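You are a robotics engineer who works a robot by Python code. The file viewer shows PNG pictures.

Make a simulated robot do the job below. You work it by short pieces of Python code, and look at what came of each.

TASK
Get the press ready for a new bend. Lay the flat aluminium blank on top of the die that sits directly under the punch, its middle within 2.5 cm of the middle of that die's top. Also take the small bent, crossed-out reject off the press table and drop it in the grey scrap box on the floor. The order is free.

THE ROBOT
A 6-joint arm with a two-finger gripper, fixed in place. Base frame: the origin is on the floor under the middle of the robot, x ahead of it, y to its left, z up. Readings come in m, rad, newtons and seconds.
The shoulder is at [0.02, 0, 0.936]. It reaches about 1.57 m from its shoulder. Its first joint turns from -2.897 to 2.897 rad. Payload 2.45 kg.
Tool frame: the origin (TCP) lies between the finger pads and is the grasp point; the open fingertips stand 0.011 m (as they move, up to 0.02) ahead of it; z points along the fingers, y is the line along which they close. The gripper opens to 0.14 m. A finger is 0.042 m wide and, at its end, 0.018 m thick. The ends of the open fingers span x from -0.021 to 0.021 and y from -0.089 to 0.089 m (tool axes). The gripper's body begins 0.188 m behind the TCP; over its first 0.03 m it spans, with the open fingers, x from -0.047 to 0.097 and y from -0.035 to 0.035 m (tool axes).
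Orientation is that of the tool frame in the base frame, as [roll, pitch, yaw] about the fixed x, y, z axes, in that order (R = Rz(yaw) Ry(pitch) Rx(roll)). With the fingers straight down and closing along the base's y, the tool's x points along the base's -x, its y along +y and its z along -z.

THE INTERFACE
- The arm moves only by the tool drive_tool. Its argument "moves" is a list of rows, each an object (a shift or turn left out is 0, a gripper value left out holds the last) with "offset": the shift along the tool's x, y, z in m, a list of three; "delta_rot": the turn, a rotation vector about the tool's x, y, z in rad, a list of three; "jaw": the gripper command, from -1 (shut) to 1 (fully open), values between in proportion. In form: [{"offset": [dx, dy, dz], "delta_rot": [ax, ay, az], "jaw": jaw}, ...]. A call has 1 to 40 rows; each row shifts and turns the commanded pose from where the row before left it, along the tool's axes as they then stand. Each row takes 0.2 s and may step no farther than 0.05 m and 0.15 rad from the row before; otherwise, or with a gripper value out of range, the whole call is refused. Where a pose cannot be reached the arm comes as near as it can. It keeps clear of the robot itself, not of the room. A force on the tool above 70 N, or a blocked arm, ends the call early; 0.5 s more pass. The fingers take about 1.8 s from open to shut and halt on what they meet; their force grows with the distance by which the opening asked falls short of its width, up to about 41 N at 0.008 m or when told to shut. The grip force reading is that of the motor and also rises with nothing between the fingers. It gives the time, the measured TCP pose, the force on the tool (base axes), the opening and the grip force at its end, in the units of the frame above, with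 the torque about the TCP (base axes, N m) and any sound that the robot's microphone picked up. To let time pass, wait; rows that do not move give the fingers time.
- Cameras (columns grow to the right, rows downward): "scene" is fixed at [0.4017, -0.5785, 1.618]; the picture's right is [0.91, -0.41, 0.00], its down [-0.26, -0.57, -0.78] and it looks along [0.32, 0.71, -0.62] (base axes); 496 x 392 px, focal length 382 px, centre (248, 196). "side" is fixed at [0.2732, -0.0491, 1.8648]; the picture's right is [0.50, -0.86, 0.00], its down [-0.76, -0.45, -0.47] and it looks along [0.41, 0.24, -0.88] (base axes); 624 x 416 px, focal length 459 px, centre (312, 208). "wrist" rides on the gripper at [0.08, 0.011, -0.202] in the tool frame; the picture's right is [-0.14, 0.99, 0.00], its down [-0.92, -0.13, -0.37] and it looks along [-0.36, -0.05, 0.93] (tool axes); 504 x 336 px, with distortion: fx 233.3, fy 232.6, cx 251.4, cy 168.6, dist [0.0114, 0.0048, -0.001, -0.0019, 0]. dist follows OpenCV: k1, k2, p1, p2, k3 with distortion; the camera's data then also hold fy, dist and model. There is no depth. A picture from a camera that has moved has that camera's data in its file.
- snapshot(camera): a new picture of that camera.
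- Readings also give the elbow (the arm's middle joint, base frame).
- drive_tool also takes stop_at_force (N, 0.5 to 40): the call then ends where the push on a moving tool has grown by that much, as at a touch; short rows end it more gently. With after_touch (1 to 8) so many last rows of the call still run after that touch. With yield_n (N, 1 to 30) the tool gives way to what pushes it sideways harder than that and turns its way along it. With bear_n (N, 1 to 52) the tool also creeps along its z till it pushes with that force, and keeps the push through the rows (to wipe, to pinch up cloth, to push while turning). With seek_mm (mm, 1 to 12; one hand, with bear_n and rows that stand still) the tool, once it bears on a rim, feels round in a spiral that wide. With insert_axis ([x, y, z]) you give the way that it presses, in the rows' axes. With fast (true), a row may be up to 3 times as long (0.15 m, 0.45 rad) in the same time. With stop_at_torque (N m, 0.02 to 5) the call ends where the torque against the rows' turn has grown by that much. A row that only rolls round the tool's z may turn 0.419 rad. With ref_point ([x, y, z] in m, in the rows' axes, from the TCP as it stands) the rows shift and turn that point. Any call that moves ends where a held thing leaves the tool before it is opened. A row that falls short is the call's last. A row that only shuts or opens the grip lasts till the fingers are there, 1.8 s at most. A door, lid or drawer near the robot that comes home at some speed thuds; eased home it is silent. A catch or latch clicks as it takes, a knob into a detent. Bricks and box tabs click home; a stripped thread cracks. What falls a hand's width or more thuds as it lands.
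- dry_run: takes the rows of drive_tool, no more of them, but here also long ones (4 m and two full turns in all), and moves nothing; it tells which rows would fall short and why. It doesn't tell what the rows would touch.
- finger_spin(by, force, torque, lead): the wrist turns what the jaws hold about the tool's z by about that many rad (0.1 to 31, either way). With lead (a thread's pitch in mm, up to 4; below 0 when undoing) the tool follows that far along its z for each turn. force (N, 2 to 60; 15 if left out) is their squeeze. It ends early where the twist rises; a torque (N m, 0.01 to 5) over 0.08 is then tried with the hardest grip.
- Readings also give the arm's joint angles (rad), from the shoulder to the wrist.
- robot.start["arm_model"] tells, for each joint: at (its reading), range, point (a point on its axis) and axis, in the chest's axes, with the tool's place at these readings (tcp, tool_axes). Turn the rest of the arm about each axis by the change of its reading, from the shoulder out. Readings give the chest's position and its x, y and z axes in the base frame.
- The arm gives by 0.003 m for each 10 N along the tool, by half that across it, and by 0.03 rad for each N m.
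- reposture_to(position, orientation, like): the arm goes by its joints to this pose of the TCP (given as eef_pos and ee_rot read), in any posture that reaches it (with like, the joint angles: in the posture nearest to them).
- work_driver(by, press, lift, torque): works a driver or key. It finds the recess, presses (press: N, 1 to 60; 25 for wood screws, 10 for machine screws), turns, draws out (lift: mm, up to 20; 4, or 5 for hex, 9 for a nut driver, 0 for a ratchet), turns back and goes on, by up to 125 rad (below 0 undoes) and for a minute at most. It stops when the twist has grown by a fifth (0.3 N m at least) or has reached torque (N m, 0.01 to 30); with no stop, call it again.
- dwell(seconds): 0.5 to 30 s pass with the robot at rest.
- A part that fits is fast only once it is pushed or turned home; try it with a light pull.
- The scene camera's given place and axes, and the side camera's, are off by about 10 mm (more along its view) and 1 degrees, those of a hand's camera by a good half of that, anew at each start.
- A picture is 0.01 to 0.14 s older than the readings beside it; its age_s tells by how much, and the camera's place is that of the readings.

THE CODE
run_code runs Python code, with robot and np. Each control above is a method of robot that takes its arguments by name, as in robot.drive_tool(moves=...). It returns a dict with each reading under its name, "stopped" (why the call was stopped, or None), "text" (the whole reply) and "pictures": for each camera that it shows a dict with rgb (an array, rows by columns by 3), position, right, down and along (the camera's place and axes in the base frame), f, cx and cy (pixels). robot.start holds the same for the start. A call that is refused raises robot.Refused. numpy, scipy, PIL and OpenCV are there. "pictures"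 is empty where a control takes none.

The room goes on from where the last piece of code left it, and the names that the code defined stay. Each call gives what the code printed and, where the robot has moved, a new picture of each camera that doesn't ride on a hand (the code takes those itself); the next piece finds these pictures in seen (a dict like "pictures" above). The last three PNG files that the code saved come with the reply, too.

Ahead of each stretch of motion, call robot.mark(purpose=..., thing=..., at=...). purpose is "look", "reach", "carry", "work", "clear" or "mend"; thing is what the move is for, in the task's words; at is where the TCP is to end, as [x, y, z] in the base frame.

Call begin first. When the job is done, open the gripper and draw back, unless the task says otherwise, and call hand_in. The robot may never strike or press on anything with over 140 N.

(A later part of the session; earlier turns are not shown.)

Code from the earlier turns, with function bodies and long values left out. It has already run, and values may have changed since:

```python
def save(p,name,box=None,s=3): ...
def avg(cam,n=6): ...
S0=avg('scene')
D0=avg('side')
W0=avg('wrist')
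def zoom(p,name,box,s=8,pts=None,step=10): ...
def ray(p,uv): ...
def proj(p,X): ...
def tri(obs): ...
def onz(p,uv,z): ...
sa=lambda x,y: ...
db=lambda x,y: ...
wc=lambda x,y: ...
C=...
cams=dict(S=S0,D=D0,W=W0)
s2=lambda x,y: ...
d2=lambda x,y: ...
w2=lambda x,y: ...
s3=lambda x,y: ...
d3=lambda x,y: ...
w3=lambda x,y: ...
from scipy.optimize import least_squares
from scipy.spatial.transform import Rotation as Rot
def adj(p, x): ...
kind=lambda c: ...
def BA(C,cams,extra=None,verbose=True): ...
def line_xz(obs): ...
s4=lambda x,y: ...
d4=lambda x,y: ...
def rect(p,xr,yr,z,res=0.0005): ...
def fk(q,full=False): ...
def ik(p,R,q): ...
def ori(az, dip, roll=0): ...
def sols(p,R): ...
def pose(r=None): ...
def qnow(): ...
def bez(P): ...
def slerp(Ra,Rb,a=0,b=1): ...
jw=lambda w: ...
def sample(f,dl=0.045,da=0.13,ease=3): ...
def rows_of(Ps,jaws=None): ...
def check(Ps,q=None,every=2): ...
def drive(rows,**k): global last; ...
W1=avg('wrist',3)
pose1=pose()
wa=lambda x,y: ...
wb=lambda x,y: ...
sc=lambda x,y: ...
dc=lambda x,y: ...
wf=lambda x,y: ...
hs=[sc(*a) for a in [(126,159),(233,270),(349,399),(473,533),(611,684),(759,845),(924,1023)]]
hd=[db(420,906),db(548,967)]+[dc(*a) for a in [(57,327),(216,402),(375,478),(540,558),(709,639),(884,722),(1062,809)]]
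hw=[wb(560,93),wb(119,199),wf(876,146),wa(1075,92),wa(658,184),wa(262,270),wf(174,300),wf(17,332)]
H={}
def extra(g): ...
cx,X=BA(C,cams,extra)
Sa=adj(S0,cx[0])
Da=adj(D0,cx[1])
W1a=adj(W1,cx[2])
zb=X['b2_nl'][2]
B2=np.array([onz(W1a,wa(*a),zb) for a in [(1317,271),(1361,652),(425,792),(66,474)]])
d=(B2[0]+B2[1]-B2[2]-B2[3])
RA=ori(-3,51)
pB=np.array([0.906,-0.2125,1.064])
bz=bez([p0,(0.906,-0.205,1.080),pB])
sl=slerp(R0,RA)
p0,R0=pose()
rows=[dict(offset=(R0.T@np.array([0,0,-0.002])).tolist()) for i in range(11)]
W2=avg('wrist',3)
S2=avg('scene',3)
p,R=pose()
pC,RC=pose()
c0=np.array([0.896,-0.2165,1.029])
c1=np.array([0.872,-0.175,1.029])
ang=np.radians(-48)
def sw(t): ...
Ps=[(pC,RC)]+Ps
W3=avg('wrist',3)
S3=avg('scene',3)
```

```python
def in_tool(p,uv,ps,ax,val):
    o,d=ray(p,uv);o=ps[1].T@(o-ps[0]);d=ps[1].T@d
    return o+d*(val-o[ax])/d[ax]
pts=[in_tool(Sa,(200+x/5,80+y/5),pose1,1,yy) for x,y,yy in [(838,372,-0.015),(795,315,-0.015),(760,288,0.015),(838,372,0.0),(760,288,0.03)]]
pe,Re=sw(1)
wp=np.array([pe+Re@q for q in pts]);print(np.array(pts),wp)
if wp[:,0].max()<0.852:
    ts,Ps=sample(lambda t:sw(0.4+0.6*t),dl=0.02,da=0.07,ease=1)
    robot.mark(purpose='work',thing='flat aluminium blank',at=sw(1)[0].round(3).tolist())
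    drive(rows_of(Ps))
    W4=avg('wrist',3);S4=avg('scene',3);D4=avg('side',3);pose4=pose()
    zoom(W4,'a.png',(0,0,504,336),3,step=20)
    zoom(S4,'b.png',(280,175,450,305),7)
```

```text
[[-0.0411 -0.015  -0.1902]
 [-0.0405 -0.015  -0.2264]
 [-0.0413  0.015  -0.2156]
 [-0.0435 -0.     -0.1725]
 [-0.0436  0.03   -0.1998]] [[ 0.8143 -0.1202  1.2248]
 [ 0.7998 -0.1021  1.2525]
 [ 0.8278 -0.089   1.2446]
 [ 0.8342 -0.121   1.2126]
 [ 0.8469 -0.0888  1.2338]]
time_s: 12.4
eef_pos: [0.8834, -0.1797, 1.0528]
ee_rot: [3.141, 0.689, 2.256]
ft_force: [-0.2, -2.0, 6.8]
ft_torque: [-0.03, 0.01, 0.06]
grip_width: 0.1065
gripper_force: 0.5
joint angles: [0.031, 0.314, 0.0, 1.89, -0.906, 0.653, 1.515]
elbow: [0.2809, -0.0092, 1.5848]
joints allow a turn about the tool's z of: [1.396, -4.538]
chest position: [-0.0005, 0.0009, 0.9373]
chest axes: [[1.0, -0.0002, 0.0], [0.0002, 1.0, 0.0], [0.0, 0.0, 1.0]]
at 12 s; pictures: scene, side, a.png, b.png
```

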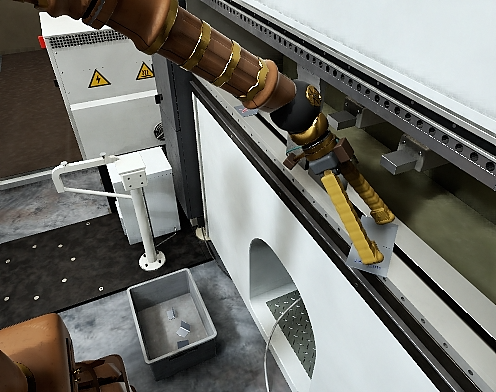

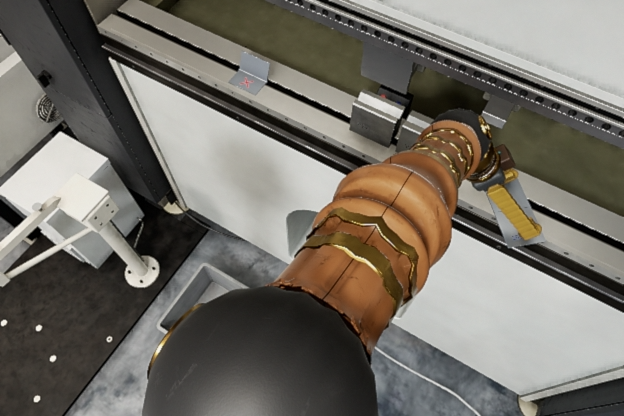

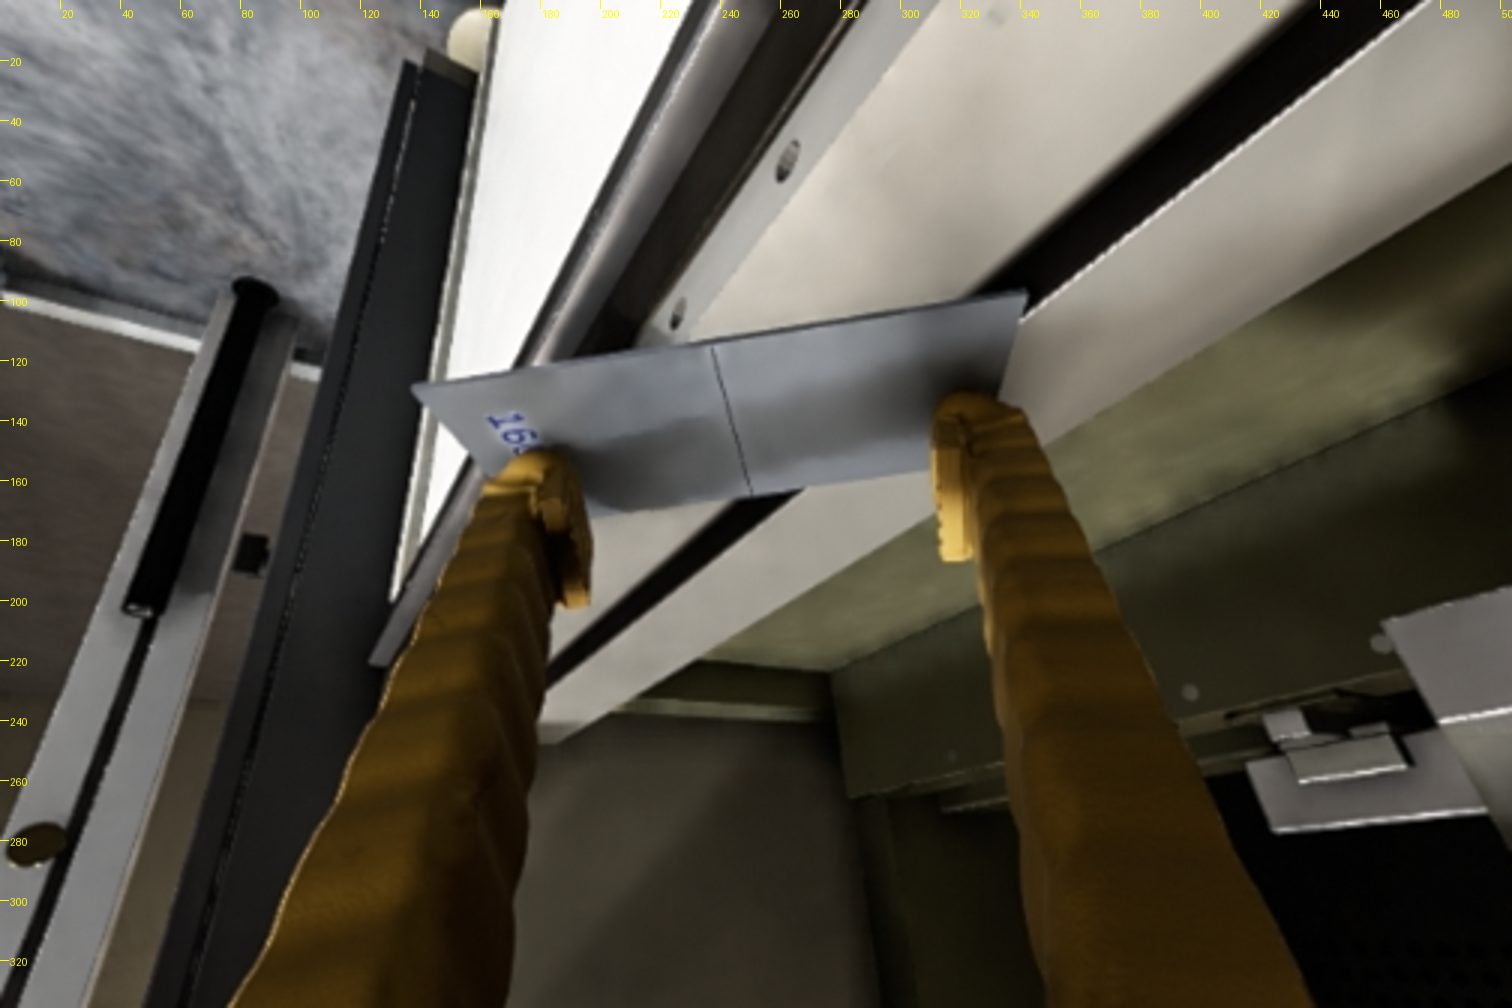

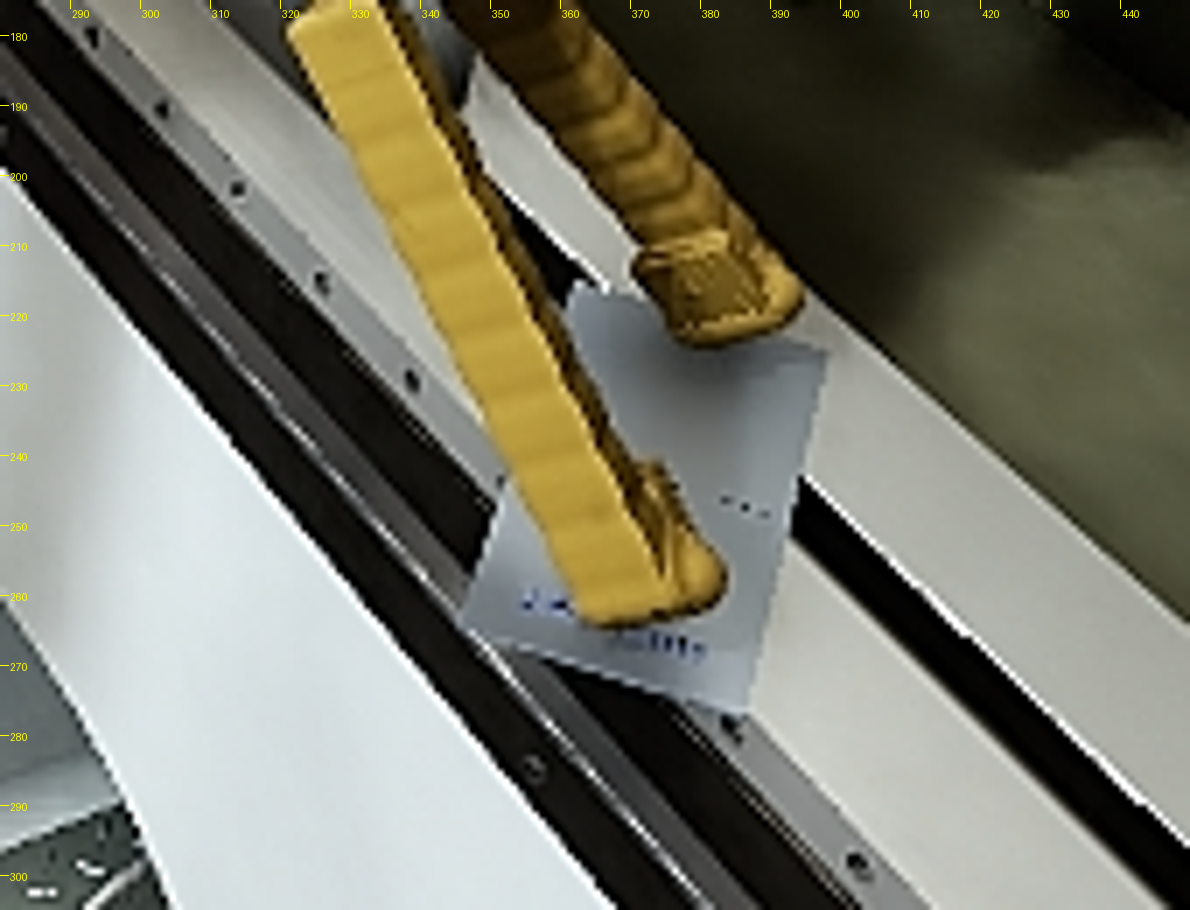

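```python
LOC=np.array([[0.08,0.04],[0.08,-0.04],[-0.08,-0.04],[-0.08,0.04]])
def fit2(loc,pts):
    loc=np.array(loc);pts=np.array(pts)[:,:2];a=loc-loc.mean(0);b=pts-pts.mean(0)
    th=np.arctan2((a[:,0]*b[:,1]-a[:,1]*b[:,0]).sum(),(a*b).sum());Q=np.array([[np.cos(th),-np.sin(th)],[np.sin(th),np.cos(th)]])
    c=pts.mean(0)-Q@loc.mean(0);return c,np.degrees(th),np.abs(loc@Q.T+c-pts).max()
s5=lambda x,y:(280+x/7,175+y/7)
print(fit2(LOC,[onz(Sa,s5(*a),1.029) for a in [(575,280),(829,352),(748,714),(458,628)]]))
W4a=adj(W4,cx[2])
print(fit2([[0.08,0.04],[-0.08,0.04],[0,0.04],[0,-0.04]],[onz(W4a,wf(*a),1.029) for a in [(1027,293),(411,387),(712,344),(752,496)]]))
pS,RS=sw(1)
RP=ori(18,0,90);pP=np.array([0.807,-0.199,1.028]);pPre=pP-0.055*RP[:,2]
qS=ik(pS,RS,qnow())[0]
qL=ik(pS+[0,0,0.018],RS,qS)[0]
qPre=ik(pPre,RP,[0.56,0.48,2.35,-0.94,-1.38,1.82])[0];print(qL,qPre)
for t in np.linspace(0,1,11):
    q=qL+(qPre-qL)*t;p,R=fk(q);print(round(t,1),p,R[:,2],R[:,1])
```

```text
(array([ 0.8708, -0.1799]), np.float64(40.76942205419578), np.float64(0.0010569973858802761))
(array([ 0.8725, -0.1764]), np.float64(40.016485192459086), np.float64(0.0005528352722296848))
[ 0.0314  0.3047  1.8711 -0.8683  0.6775  1.4787] [ 0.6325  0.4486  2.4342 -0.9626 -1.4208  1.782 ]
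0.0 [ 0.8812 -0.1794  1.0692] [ 0.3951 -0.4911 -0.7763] [ 0.7788  0.6273 -0.0005]
0.1 [ 0.8953 -0.1909  1.0301] [ 0.4824 -0.3926 -0.7831] [0.7409 0.6597 0.1256]
0.2 [ 0.9027 -0.1981  0.9971] [ 0.5636 -0.2862 -0.7749] [0.6946 0.6718 0.2572]
0.3 [ 0.9037 -0.2015  0.9714] [ 0.6389 -0.1757 -0.7489] [0.6403 0.6611 0.3911]
0.4 [ 0.8987 -0.2021  0.9538] [ 0.7082 -0.0658 -0.7029] [0.5778 0.6262 0.5235]
0.5 [ 0.8881 -0.201   0.945 ] [ 0.7712  0.0387 -0.6354] [0.5067 0.5668 0.6496]
0.6 [ 0.872  -0.1997  0.9452] [ 0.8274  0.1325 -0.5457] [0.4264 0.4843 0.764 ]
0.7 [ 0.8508 -0.1994  0.9544] [ 0.8756  0.2106 -0.4347] [0.3359 0.3814 0.8612]
0.8 [ 0.8243 -0.2014  0.9719] [ 0.914   0.2683 -0.3044] [0.2347 0.2623 0.936 ]
0.9 [ 0.7924 -0.2067  0.9969] [ 0.9402  0.3019 -0.1579] [0.1225 0.1329 0.9835]
1.0 [ 0.7547 -0.216   1.028 ] [0.9511 0.309  0.    ] [ 0. -0.  1.]
at 12 s; pictures: none, as the robot has not moved
```

```python
def ikpos(p,q):
    q=np.array(q,float)
    for it in range(50):
        pp,RR,pts,axs=fk(q,True);e=p-pp
        if np.linalg.norm(e)<1e-8:break
        q[:3]+=np.linalg.solve(np.cross(axs,pp-pts).T[:,:3],e)
    return q
def orth(R):
    u,_,vt=np.linalg.svd(R);return u@vt
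ss=lambda t,a,b:(lambda u:u*u*(3-2*u))(float(np.clip((t-a)/(b-a),0,1)))
pP=np.array([0.807,-0.2015,1.027]);pPre=pP-0.052*RP[:,2]
qPre=ik(pPre,RP,qPre)[0]
bz=bez([pS,pS+[0,0,0.13],(0.76,-0.20,1.17),(0.715,-0.228,1.045),pPre])
qL=ik(bz(0.04),RS,qS)[0]
def tr(t):
    if t<0.04: return bz(t),RS
    u=np.clip((t-0.04)/0.9,0,1);s=0.5*u+0.5*ss(u,0,1)
    q=ikpos(bz(t),qL+(qPre-qL)*s);p,R=fk(q);return p,orth(R)
ts,Ps=sample(tr,dl=0.025,da=0.135,ease=2)
ws=[0.106-(0.106-0.036)*ss(t,0.06,0.6) for t in ts]
rows=rows_of(Ps,[jw(w) if t>0.06 else None for w,t in zip(ws,ts)])
for t,(p,R),w in zip(ts,Ps,ws):
    cs=np.array([p+R@np.array([a,b*(w/2+0.019),0.02]) for a in(-.021,.021) for b in(-1,1)])
    print(round(t,2),p,'zmin %.3f xmax %.3f'%(cs[:,2].min(),cs[:,0].max()))
RPl=ori(-22,0,90);pPl=np.array([0.837,0.18,1.125])
print(len(rows),robot.dry_run(moves=rows+rows_of([Ps[-1],(pP,RP),(np.array([0.76,0,1.14]),ori(-2,0,90)),(pPl,RPl)]))['text'])
```

```text
0.0 [ 0.8812 -0.1794  1.0512] zmin 1.022 xmax 0.955
0.02 [ 0.881  -0.1794  1.0594] zmin 1.031 xmax 0.955
0.05 [ 0.8794 -0.1797  1.0757] zmin 1.046 xmax 0.954
0.11 [ 0.873  -0.1809  1.0994] zmin 1.064 xmax 0.946
0.19 [ 0.8606 -0.1833  1.1199] zmin 1.077 xmax 0.928
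0.26 [ 0.8449 -0.1867  1.132 ] zmin 1.084 xmax 0.906
0.33 [ 0.828  -0.1906  1.1368] zmin 1.086 xmax 0.882
0.4 [ 0.811  -0.1949  1.1357] zmin 1.085 xmax 0.858
0.47 [ 0.7945 -0.1993  1.1298] zmin 1.080 xmax 0.836
0.53 [ 0.7795 -0.2038  1.1202] zmin 1.072 xmax 0.817
0.6 [ 0.7665 -0.208   1.1077] zmin 1.061 xmax 0.801
0.66 [ 0.756  -0.2119  1.0933] zmin 1.047 xmax 0.788
0.73 [ 0.7482 -0.2153  1.0775] zmin 1.033 xmax 0.778
0.8 [ 0.7439 -0.218   1.0608] zmin 1.019 xmax 0.772
0.88 [ 0.7446 -0.2196  1.0434] zmin 1.004 xmax 0.771
0.95 [ 0.7509 -0.219   1.0315] zmin 0.994 xmax 0.776
1.0 [ 0.7575 -0.2176  1.027 ] zmin 0.990 xmax 0.783
16 would fall short: row 18 (row 18: joint 3 at its end (1 is at the shoulder); short by 0.059 m and 0.087 rad; another posture of the arm reaches the last pose)
at 12 s; pictures: scene, side
```

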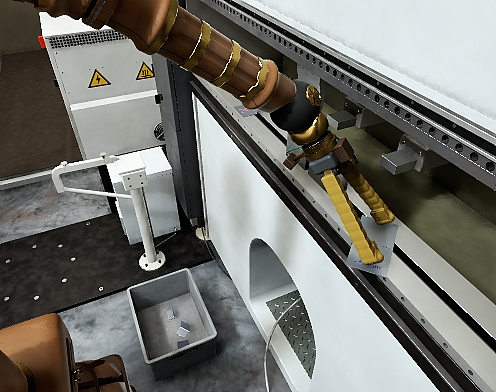

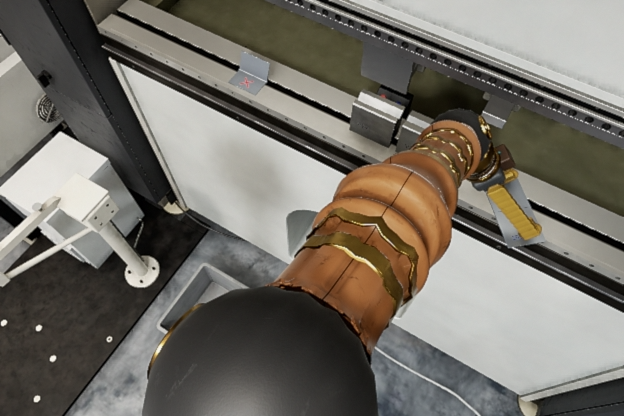

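```python
r=robot.dry_run(moves=rows+rows_of([Ps[-1],(pP,RP),(np.array([0.81,-0.15,1.148]),ori(14,0,90)),(np.array([0.82,0,1.148]),ori(-2,0,90)),(pPl,RPl)]))['text'];print(r)
if r.startswith('every row'):
    robot.mark(purpose='reach',thing='flat aluminium blank',at=pP.tolist())
    drive(rows)
    W5=avg('wrist',4);S5=avg('scene',4);D5=avg('side',4);pose5=pose();print(pose5[1])
    def corners(c,th,z):
        th=np.radians(th);Q=np.array([[np.cos(th),-np.sin(th)],[np.sin(th),np.cos(th)]])
        return np.c_[LOC@Q.T+c,np.full(4,z)]
    B3=corners([0.8725,-0.178],40.3,1.028)
    zoom(W5,'a.png',(0,0,504,336),3,pts=proj(adj(W5,cx[2]),B3),step=20)
    zoom(S5,'b.png',(280,195,450,325),7,pts=proj(Sa,B3))
    zoom(D5,'c.png',(440,150,600,300),7,pts=proj(Da,B3))
```

```text
every row is in reach
time_s: 16.0
eef_pos: [0.7585, -0.2193, 1.028]
ee_rot: [1.572, 0.005, 1.885]
ft_force: [0.5, -0.3, -0.4]
ft_torque: [-0.02, -0.01, 0.03]
grip_width: 0.0361
gripper_force: 0.1
joint angles: [0.632, 0.449, 0.0, 2.426, -0.963, -1.415, 1.784]
elbow: [0.2998, -0.2054, 1.5466]
joints allow a turn about the tool's z of: [1.222, -4.712]
chest position: [-0.0005, 0.0009, 0.9373]
chest axes: [[1.0, -0.0002, -0.0001], [0.0002, 1.0, 0.0], [0.0001, 0.0, 1.0]]
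[[-0.3091 -0.0004  0.951 ]
 [ 0.951   0.0051  0.3091]
 [-0.005   1.     -0.0012]]
at 16 s; pictures: scene, side, a.png, b.png, c.png
```

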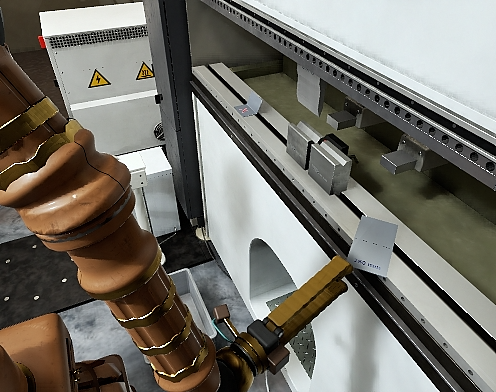

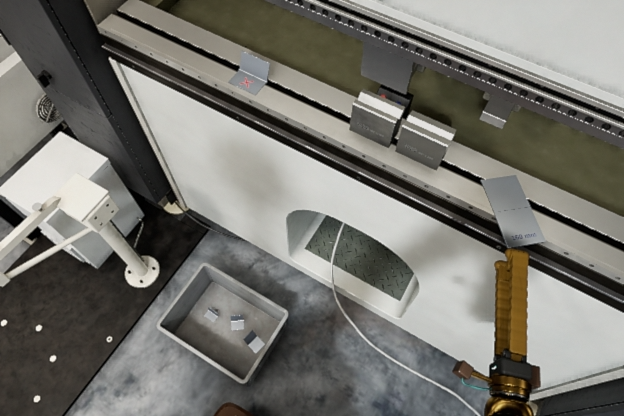

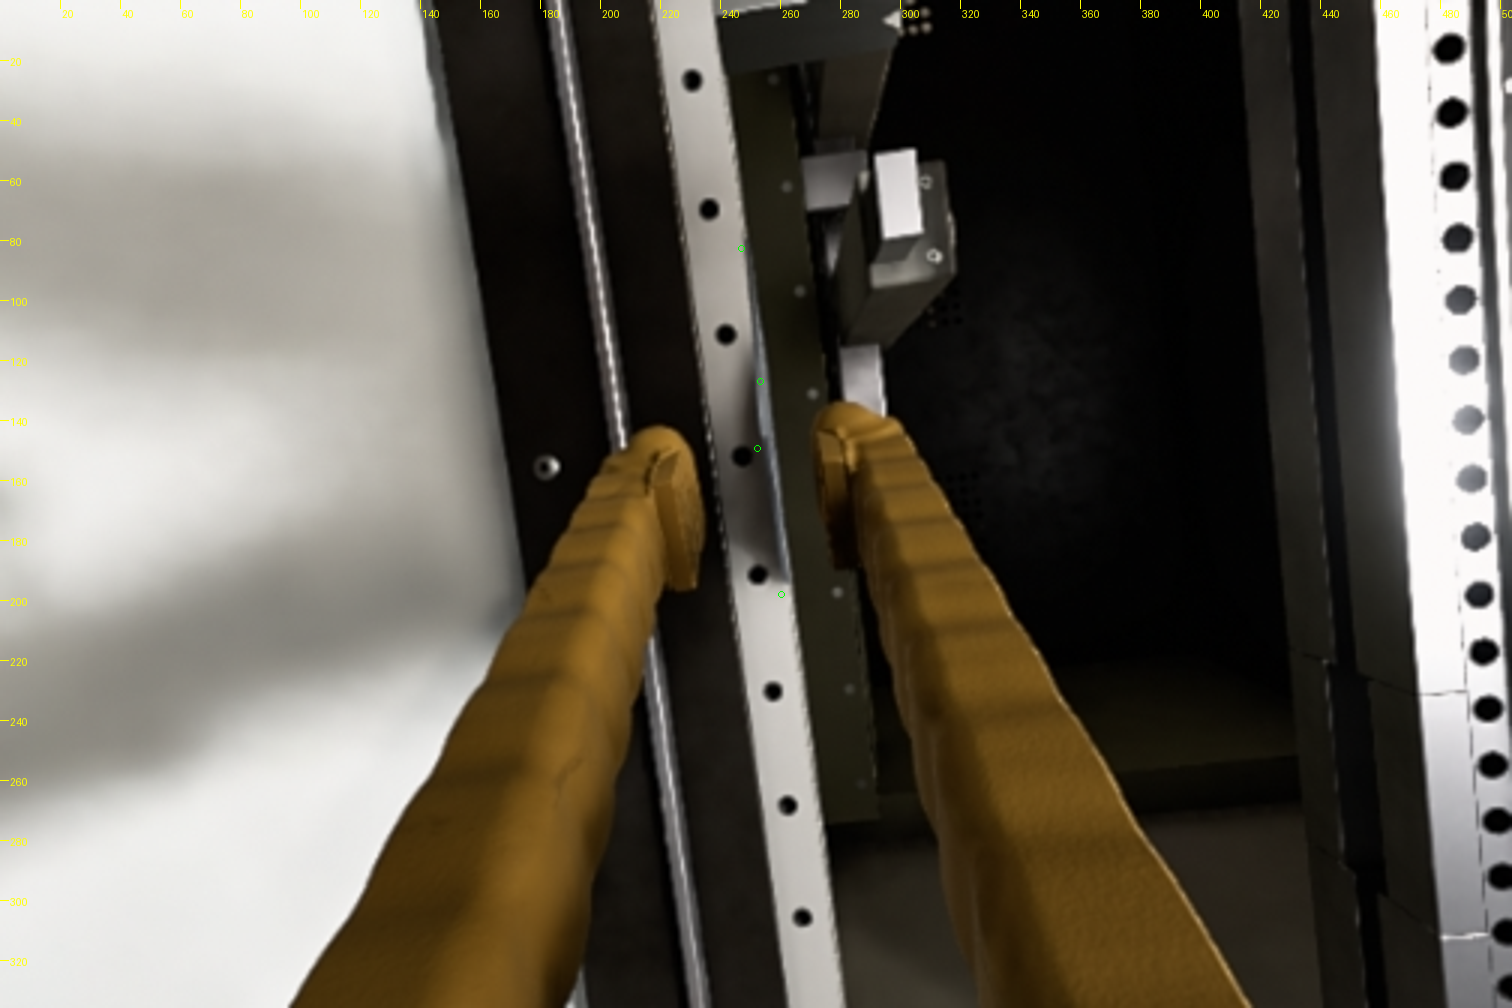

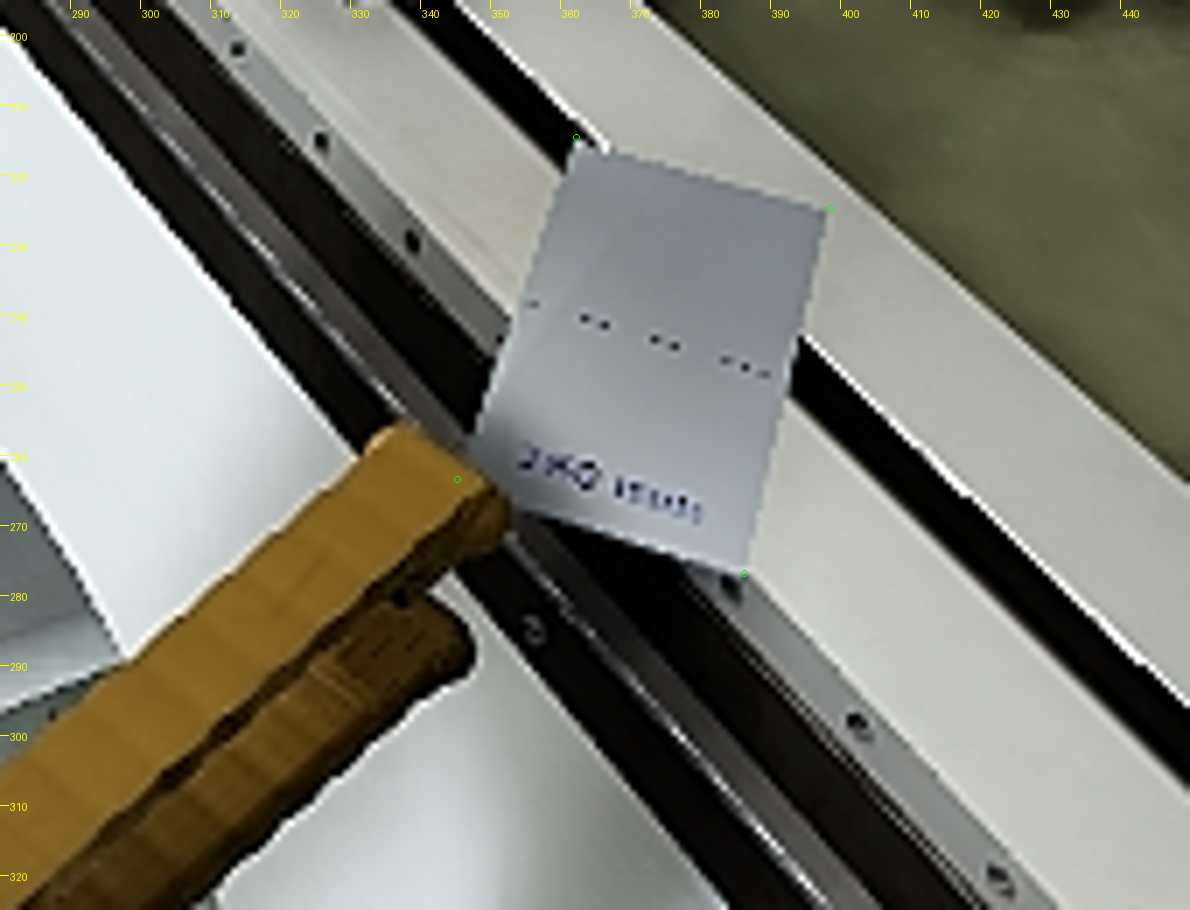

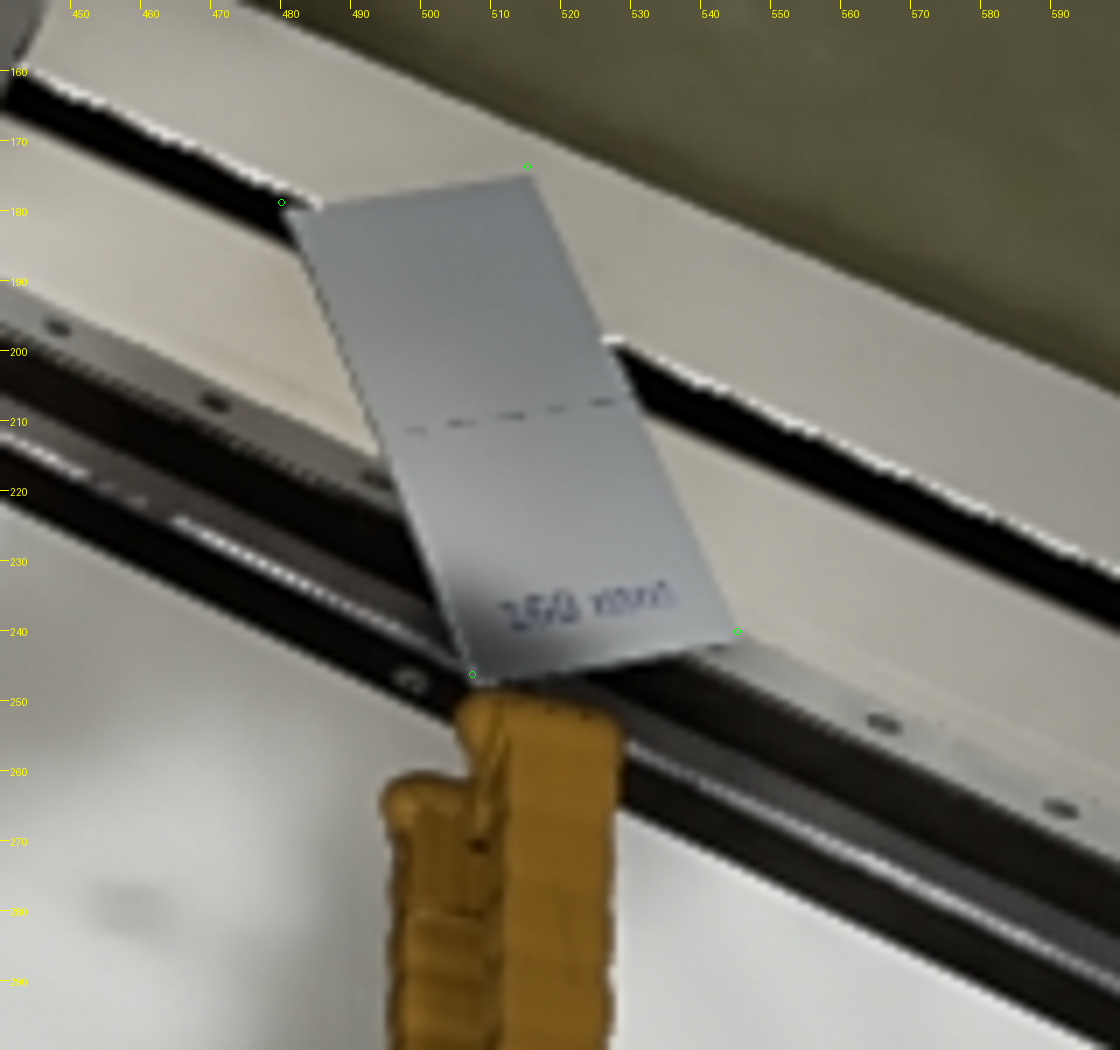

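```python
cams.update(W2=W2,W3=W3,W4=W4,W5=W5)
def addholes(c,L):
    pa=adj(cams[c],cx[2]);ks=[k for k in X if k.startswith('hole') or k=='bolt']
    pr=proj(pa,np.array([X[k] for k in ks]))
    for a in L:
        uv=wf(*a);d=np.linalg.norm(pr-uv,axis=1);i=d.argmin()
        if d[i]<9: C[ks[i]][c]=uv;print(c,ks[i],(pr[i]-uv).round(1))
addholes('W2',[(1415,106),(1167,159),(939,204),(728,247),(528,286),(340,322),(157,356),(722,28)])
addholes('W3',[(1019,113),(799,224),(625,311),(367,440),(265,490),(624,94)])
addholes('W4',[(788,161),(678,314)])
addholes('W5',[(692,80),(709,209),(726,334),(742,456),(758,574),(773,691),(788,805),(546,467)])
s6=lambda x,y:(280+x/7,195+y/7)
C.update({'c0':dict(S=s6(575,141),D=dc(282,211),W4=wf(1027,293)),'c1':dict(S=s6(829,212),D=dc(532,174)),'c2':dict(S=s6(747,574),D=dc(740,641),W5=wf(791,583)),'c3':dict(S=s5(458,628),D=dc(475,686),W4=wf(411,387))})
def BA2(C,cams,X):
    names=list(C);cn=list(cams);wn=[c for c in cn if c[0]=='W']
    X0=np.array([X[k] if k in X else tri([(adj(cams[c],cx[kind(c)]),np.array(uv)) for c,uv in C[k].items()])[0] for k in names])
    idx={k:i for i,k in enumerate(names)};n0=18+6*len(wn)
    ob={c:([idx[k] for k in names if c in C[k]],np.array([C[k][c] for k in names if c in C[k]])) for c in cams}
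    def res(x):
        c3=x[:18].reshape(3,6);e=x[18:n0].reshape(-1,6);Y=x[n0:].reshape(-1,3);r=[]
        for c,(ii,uv) in ob.items():
            if len(ii): r.append(((proj(adj(cams[c],c3[kind(c)]+(e[wn.index(c)] if c in wn else 0)),Y[ii])-uv)/0.4).ravel())
        for j in range(3): r.append(c3[j]/(np.array([.007,.007,.012,.011,.011,.011])*(0.55 if j==2 else 1)))
        r.append((e/np.array([.0007]*3+[.002]*3)).ravel())
        g=lambda k:Y[idx[k]]
        def same(ks,ax,s):
            v=np.array([g(k)[ax] for k in ks if k in idx]);r.append((v-v.mean())/s)
        same(['bl_nl','bl_fl','bl_fr','bl_nr','r_nl','r_nr','r_x','c0','c1','c2','c3'],2,0.0007)
        same(['bl_nl','t_1','t_2','t_3','d1_bnl','d1_bnr','d2_bnl','d2_bnr'],2,0.0015)
        same(['f_1','f_2','f_3','f_4','f_5','f_6'],2,0.003);same(['b_1','b_2','b_3','b_4'],2,0.002)
        r.append([(g('f_1')[2]-0.018)/0.01]);r.append(extra(g))
        return np.concatenate(r)
    s=least_squares(res,np.r_[cx.ravel(),np.zeros(n0-18),X0.ravel()],loss='soft_l1',f_scale=2,x_scale=0.01,max_nfev=15)
    sd=np.sqrt(np.diag(np.linalg.inv(s.jac.T@s.jac)))
    print('cost',s.cost,len(s.fun));print(s.x[:n0].reshape(-1,6))
    return s.x[:18].reshape(3,6),dict(zip(names,s.x[n0:].reshape(-1,3))),dict(zip(names,sd[n0:].reshape(-1,3)))
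cx,X,SD=BA2(C,cams,X)
Sa=adj(S0,cx[0]);Da=adj(D0,cx[1])
for k in X:
    if k[0] in 'cdpr' or k in('hole4','bolt'):print(k,X[k],SD[k])
print(fit2(LOC,[X['c%d'%i] for i in range(4)]))
zoom(W5,'a.png',(195,70,315,220),8,pts=proj(adj(W5,cx[2]),np.array([X['c%d'%i] for i in range(4)]+[pose5[0]+pose5[1]@np.array([a,b,c]) for a in(-.021,.021) for b in (-.018,.018) for c in (-.018,.018)])))
```

```text
W2 hole1 [1.3 0.9]
W2 hole2 [0.  0.6]
W2 hole3 [0.2 1.2]
W2 hole4 [-0.7  0.8]
W2 hole5 [-0.5  0.8]
W2 hole6 [-1.5  1. ]
W2 hole7 [-1.4  0.7]
W2 bolt [-0.3  0.7]
W3 hole2 [-2.8  1.6]
W3 hole3 [-2.5  1.8]
W3 hole4 [-2.   1.5]
W3 hole6 [-2.1  1.3]
W3 hole7 [-1.1  0.6]
W3 bolt [-1.6  1.2]
W4 hole2 [-6.7  4.1]
W4 hole3 [-4.9  3.1]
W5 hole1 [0.3 4.5]
W5 hole2 [-0.4  4.4]
W5 hole3 [-0.3  4.3]
W5 hole4 [-1.   4.6]
W5 hole5 [-0.8  4.8]
W5 hole6 [-0.6  4.9]
W5 hole7 [-1.   5.5]
W5 bolt [-1.5  4.8]
cost 35.73153036402864 444
[[-0.     -0.0008  0.0002 -0.0112  0.0067  0.0079]
 [-0.006   0.0001 -0.      0.0087  0.0073 -0.0095]
 [ 0.0001  0.0034  0.0083 -0.0023 -0.0059  0.0036]
 [-0.0001  0.0001 -0.0001 -0.0001 -0.0012 -0.0001]
 [ 0.0003 -0.0003  0.0001  0.0006  0.0007  0.0002]
 [ 0.      0.0003 -0.0004 -0.0005 -0.0004 -0.    ]
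 [ 0.0001  0.0001  0.      0.0003  0.0007  0.0004]
 [-0.0002 -0.0002  0.0001  0.0003 -0.0003 -0.0005]
 [-0.      0.0002  0.0003 -0.0007 -0.0001  0.0003]]
d2_bnr [ 0.8837 -0.0055  1.0313] [0.0016 0.0011 0.0014]
d2_bnl [0.8833 0.0924 1.0328] [0.0017 0.0013 0.0016]
d2_tnr [ 0.8828 -0.0068  1.12  ] [0.0015 0.0012 0.0011]
d2_tfr [ 0.9304 -0.0062  1.1208] [0.0015 0.0011 0.0011]
d2_tnl [0.8851 0.0952 1.1179] [0.0018 0.0014 0.0018]
d1_tnl [0.8835 0.2084 1.1197] [0.002  0.0016 0.0019]
d1_tnr [0.8838 0.1085 1.1197] [0.0019 0.0015 0.0019]
d1_tfl [0.926  0.2061 1.1237] [0.0024 0.0018 0.0022]
d1_bnl [0.8833 0.2082 1.0327] [0.0017 0.0012 0.0014]
d1_bnr [0.8837 0.1092 1.0325] [0.0018 0.0013 0.0016]
p_r [0.9066 0.1077 1.1822] [0.0018 0.0014 0.0017]
p_l [0.9074 0.209  1.1818] [0.002  0.0016 0.0018]
r_nl [0.8585 0.5281 1.0312] [0.0021 0.0014 0.0011]
r_nr [0.8592 0.4497 1.031 ] [0.002  0.0014 0.0011]
r_bl [0.9074 0.5299 1.0322] [0.0024 0.0016 0.0018]
r_br [0.9062 0.4474 1.0337] [0.0022 0.0015 0.0017]
r_tl [0.9261 0.5281 1.077 ] [0.0023 0.0016 0.0018]
r_tr [0.9262 0.4484 1.0778] [0.0021 0.0014 0.0017]
r_x [0.8812 0.4896 1.0316] [0.0021 0.0014 0.0011]
rail [0.8294 0.9361 0.9732] [0.0034 0.0032 0.0028]
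hole4 [ 0.8434 -0.2057  1.0188] [0.0011 0.0008 0.0008]
bolt [ 0.8355 -0.1999  0.9382] [0.0012 0.0008 0.0009]
c0 [ 0.9099 -0.0973  1.0314] [0.0013 0.0009 0.0009]
c1 [ 0.9617 -0.1585  1.0313] [0.0015 0.0011 0.001 ]
c2 [ 0.8398 -0.2613  1.0319] [0.0014 0.0009 0.0009]
c3 [ 0.7878 -0.2012  1.0306] [0.0011 0.001  0.0009]
(array([ 0.8748, -0.1796]), np.float64(40.33105777914542), np.float64(0.0005298155084226819))
at 16 s; pictures: a.png
```

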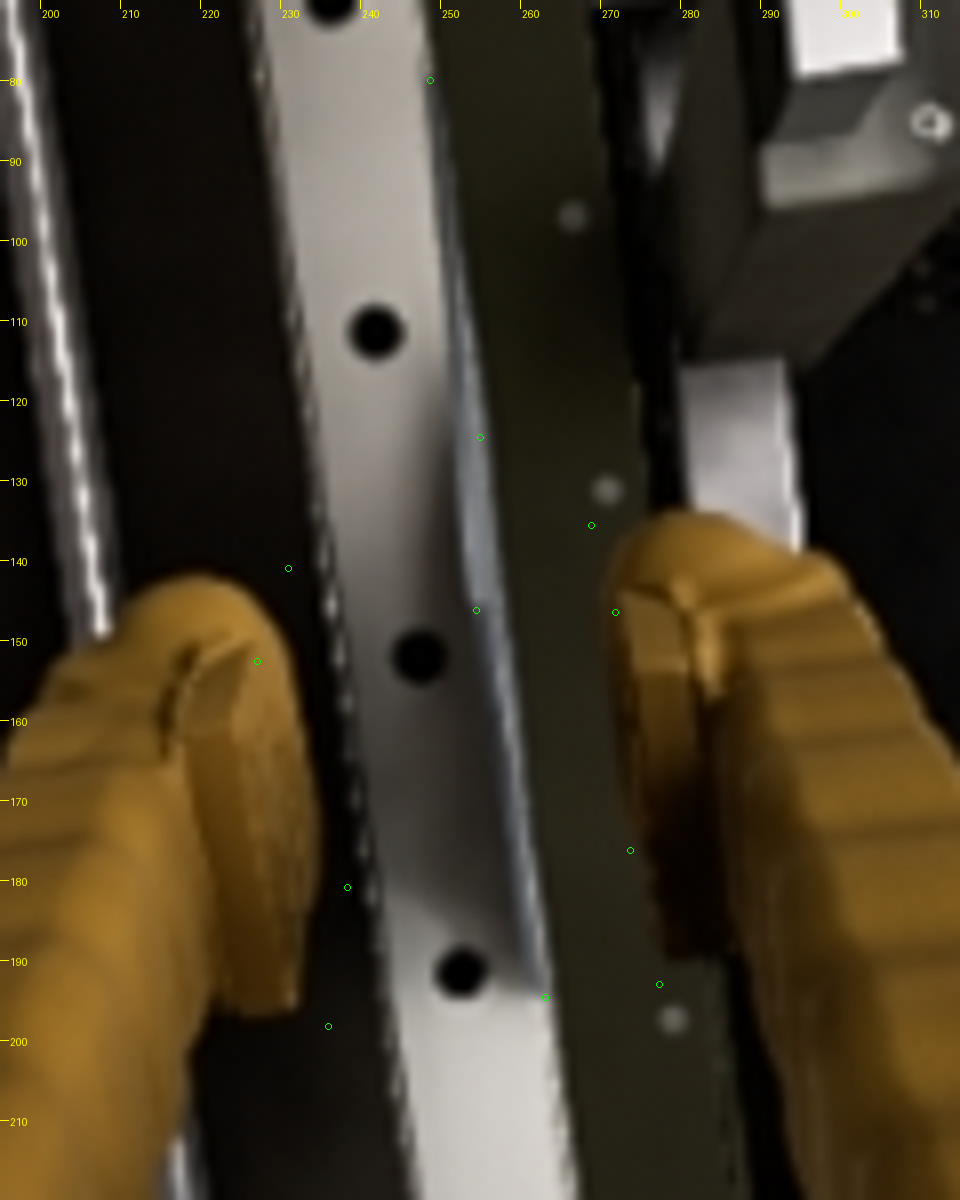

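```python
p0,R0=pose()
pP=np.array([0.811,-0.203,1.0303])
bz=bez([p0,p0+(pP-p0)*[0.3,0.3,1],pP]);sl=slerp(R0,RP)
ts,Ps=sample(lambda t:(bz(t),sl(t)),dl=0.016,ease=1)
rows=rows_of(Ps,[jw(0.036-0.02*t) for t in ts])+[dict(jaw=-1),dict(jaw=-1)]
robot.mark(purpose='reach',thing='flat aluminium blank',at=pP.tolist())
drive(rows)
W6=avg('wrist',3);S6=avg('scene',3);D6=avg('side',3);pose6=pose()
B3=np.array([X['c%d'%i] for i in range(4)])
zoom(W6,'a.png',(170,40,340,240),6,pts=proj(adj(W6,cx[2]),B3))
zoom(S6,'b.png',(280,195,450,325),7,pts=proj(Sa,B3))
zoom(D6,'c.png',(440,150,600,300),7,pts=proj(Da,B3))
```

```text
time_s: 18.5
eef_pos: [0.8115, -0.202, 1.032]
ee_rot: [1.566, 0.008, 1.893]
ft_force: [0.5, -0.8, 3.7]
mean force: [0.13, 0.5, 4.69]
ft_torque: [-0.2, -0.15, 0.02]
grip_width: 0.0021
gripper_force: 36.5
joint angles: [0.555, 0.471, 0.0, 2.361, -0.899, -1.379, 1.805]
elbow: [0.3241, -0.1889, 1.5403]
joints allow a turn about the tool's z of: [1.047, -4.712]
chest position: [-0.0005, 0.0009, 0.9373]
chest axes: [[1.0, -0.0002, 0.0], [0.0002, 1.0, 0.0], [0.0, 0.0, 1.0]]
at 19 s; pictures: scene, side, a.png, b.png, c.png
```

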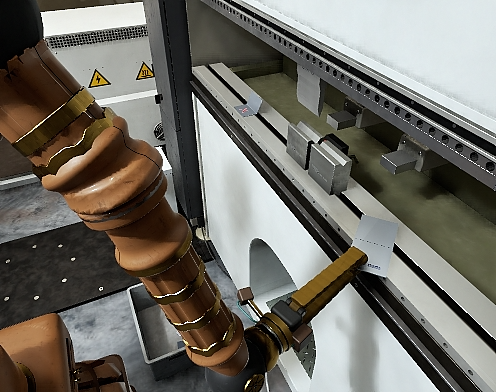

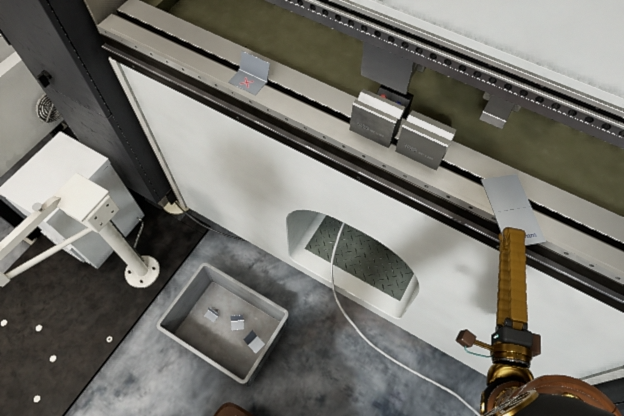

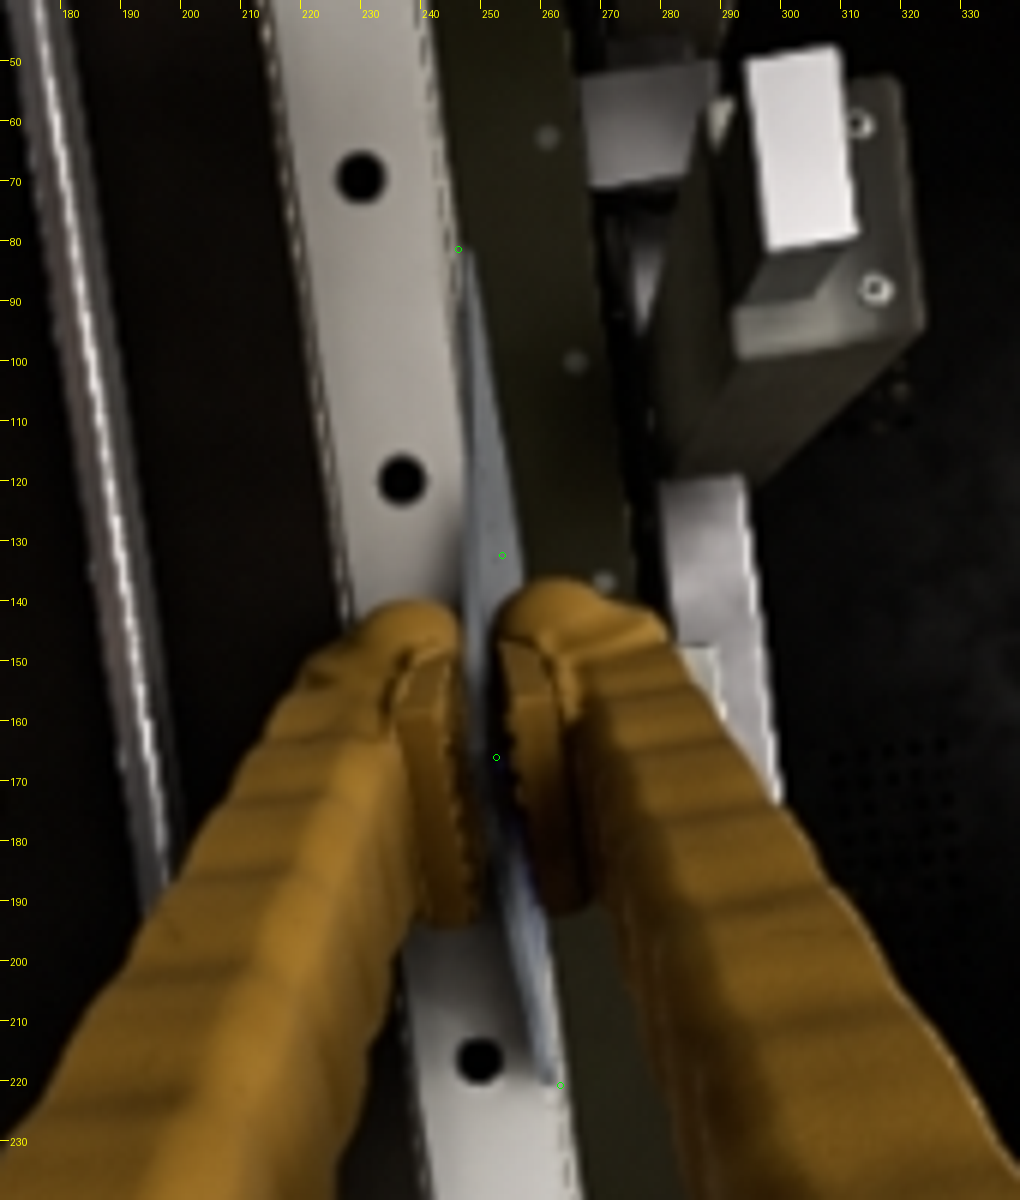

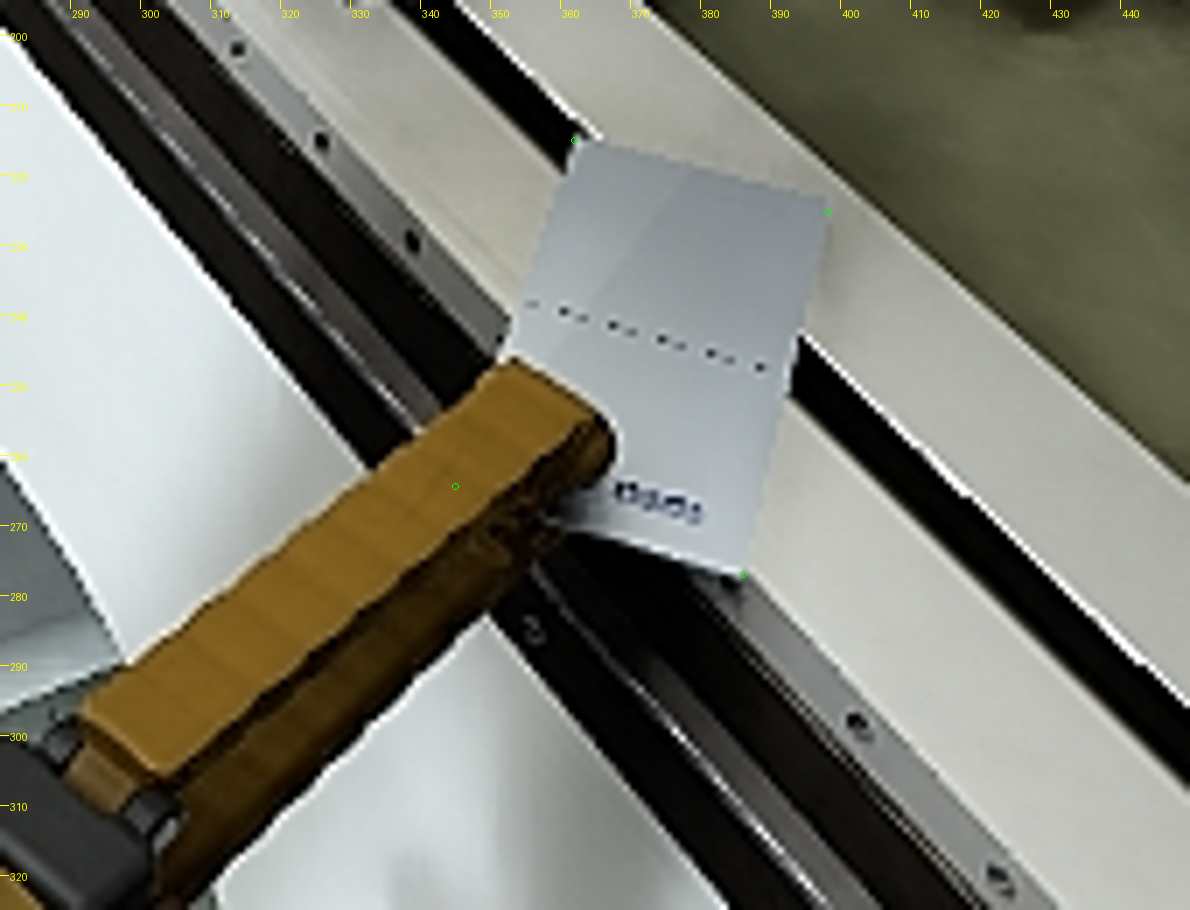

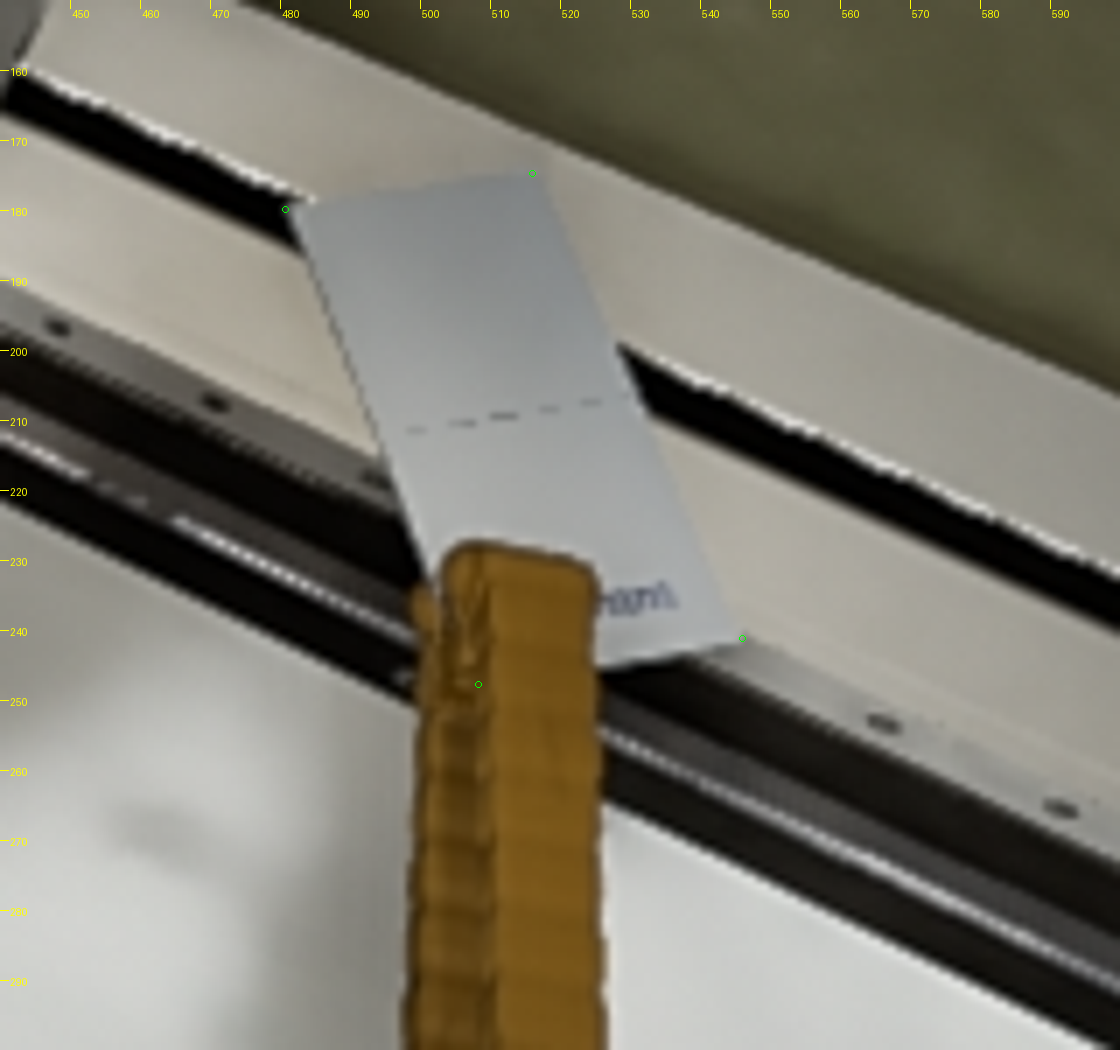

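```python
pG,RG=pose()
Qz=lambda a:Rot.from_euler('z',a,degrees=True).as_matrix()
pM=np.array([0.813,-0.125,1.151]);RM=Qz(-9)@RP
bz=bez([pP,pP+[0,0,0.09],(0.812,-0.17,1.148),pM]);sl=slerp(RP,RM,0.15,1)
ts,Ps=sample(lambda t:(bz(t),sl(t)),dl=0.03,ease=2)
check(Ps)
robot.mark(purpose='carry',thing='flat aluminium blank',at=[0.842,0.182,1.123])
drive(rows_of(Ps))
W7=avg('wrist',3);S7=avg('scene',3);D7=avg('side',3);pose7=pose()
Bt=(B3+[0,0,0.0015]-pG)@RP   # blank corners in the tool frame
Bw=pose7[0]+Bt@pose7[1].T;print(Bw)
zoom(W7,'a.png',(130,0,380,250),5,pts=proj(adj(W7,cx[2]),Bw))
zoom(S7,'b.png',(270,100,440,240),7,pts=proj(Sa,Bw))
zoom(D7,'c.png',(400,90,570,240),7,pts=proj(Da,Bw))
```

```text
0 [ 0.811 -0.203  1.03 ] [ 0.56  0.47  2.36 -0.89 -1.37  1.81] wrist [ 0.507 -0.302  1.03 ] 
2 [ 0.811 -0.202  1.057] [ 0.55  0.43  2.35 -0.9  -1.34  1.85] wrist [ 0.507 -0.301  1.057] 
4 [ 0.811 -0.189  1.109] [ 0.52  0.33  2.36 -0.84 -1.26  1.9 ] wrist [ 0.503 -0.275  1.109] 
6 [ 0.812 -0.151  1.146] [ 0.42  0.25  2.39 -0.68 -1.17  1.88] wrist [ 0.498 -0.213  1.146] 
8 [ 0.813 -0.125  1.151] [ 0.35  0.22  2.42 -0.57 -1.14  1.83] wrist [ 0.497 -0.175  1.151] 
time_s: 20.5
eef_pos: [0.8137, -0.1242, 1.1492]
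ee_rot: [1.566, -0.009, 1.736]
ft_force: [-0.9, 1.5, -0.8]
ft_torque: [-0.03, 0.02, -0.02]
grip_width: 0.0021
gripper_force: 36.0
joint angles: [0.358, 0.223, 0.0, 2.417, -0.581, -1.147, 1.845]
elbow: [0.2096, -0.0725, 1.6086]
joints allow a turn about the tool's z of: [1.047, -4.712]
chest position: [-0.0005, 0.0009, 0.9373]
chest axes: [[1.0, -0.0002, -0.0001], [0.0002, 1.0, 0.0], [0.0001, 0.0, 1.0]]
[[ 0.9265 -0.0353  1.1514]
 [ 0.9687 -0.1035  1.1507]
 [ 0.8328 -0.1871  1.1501]
 [ 0.7903 -0.1199  1.1493]]
at 20 s; pictures: scene, side, a.png, b.png, c.png
```

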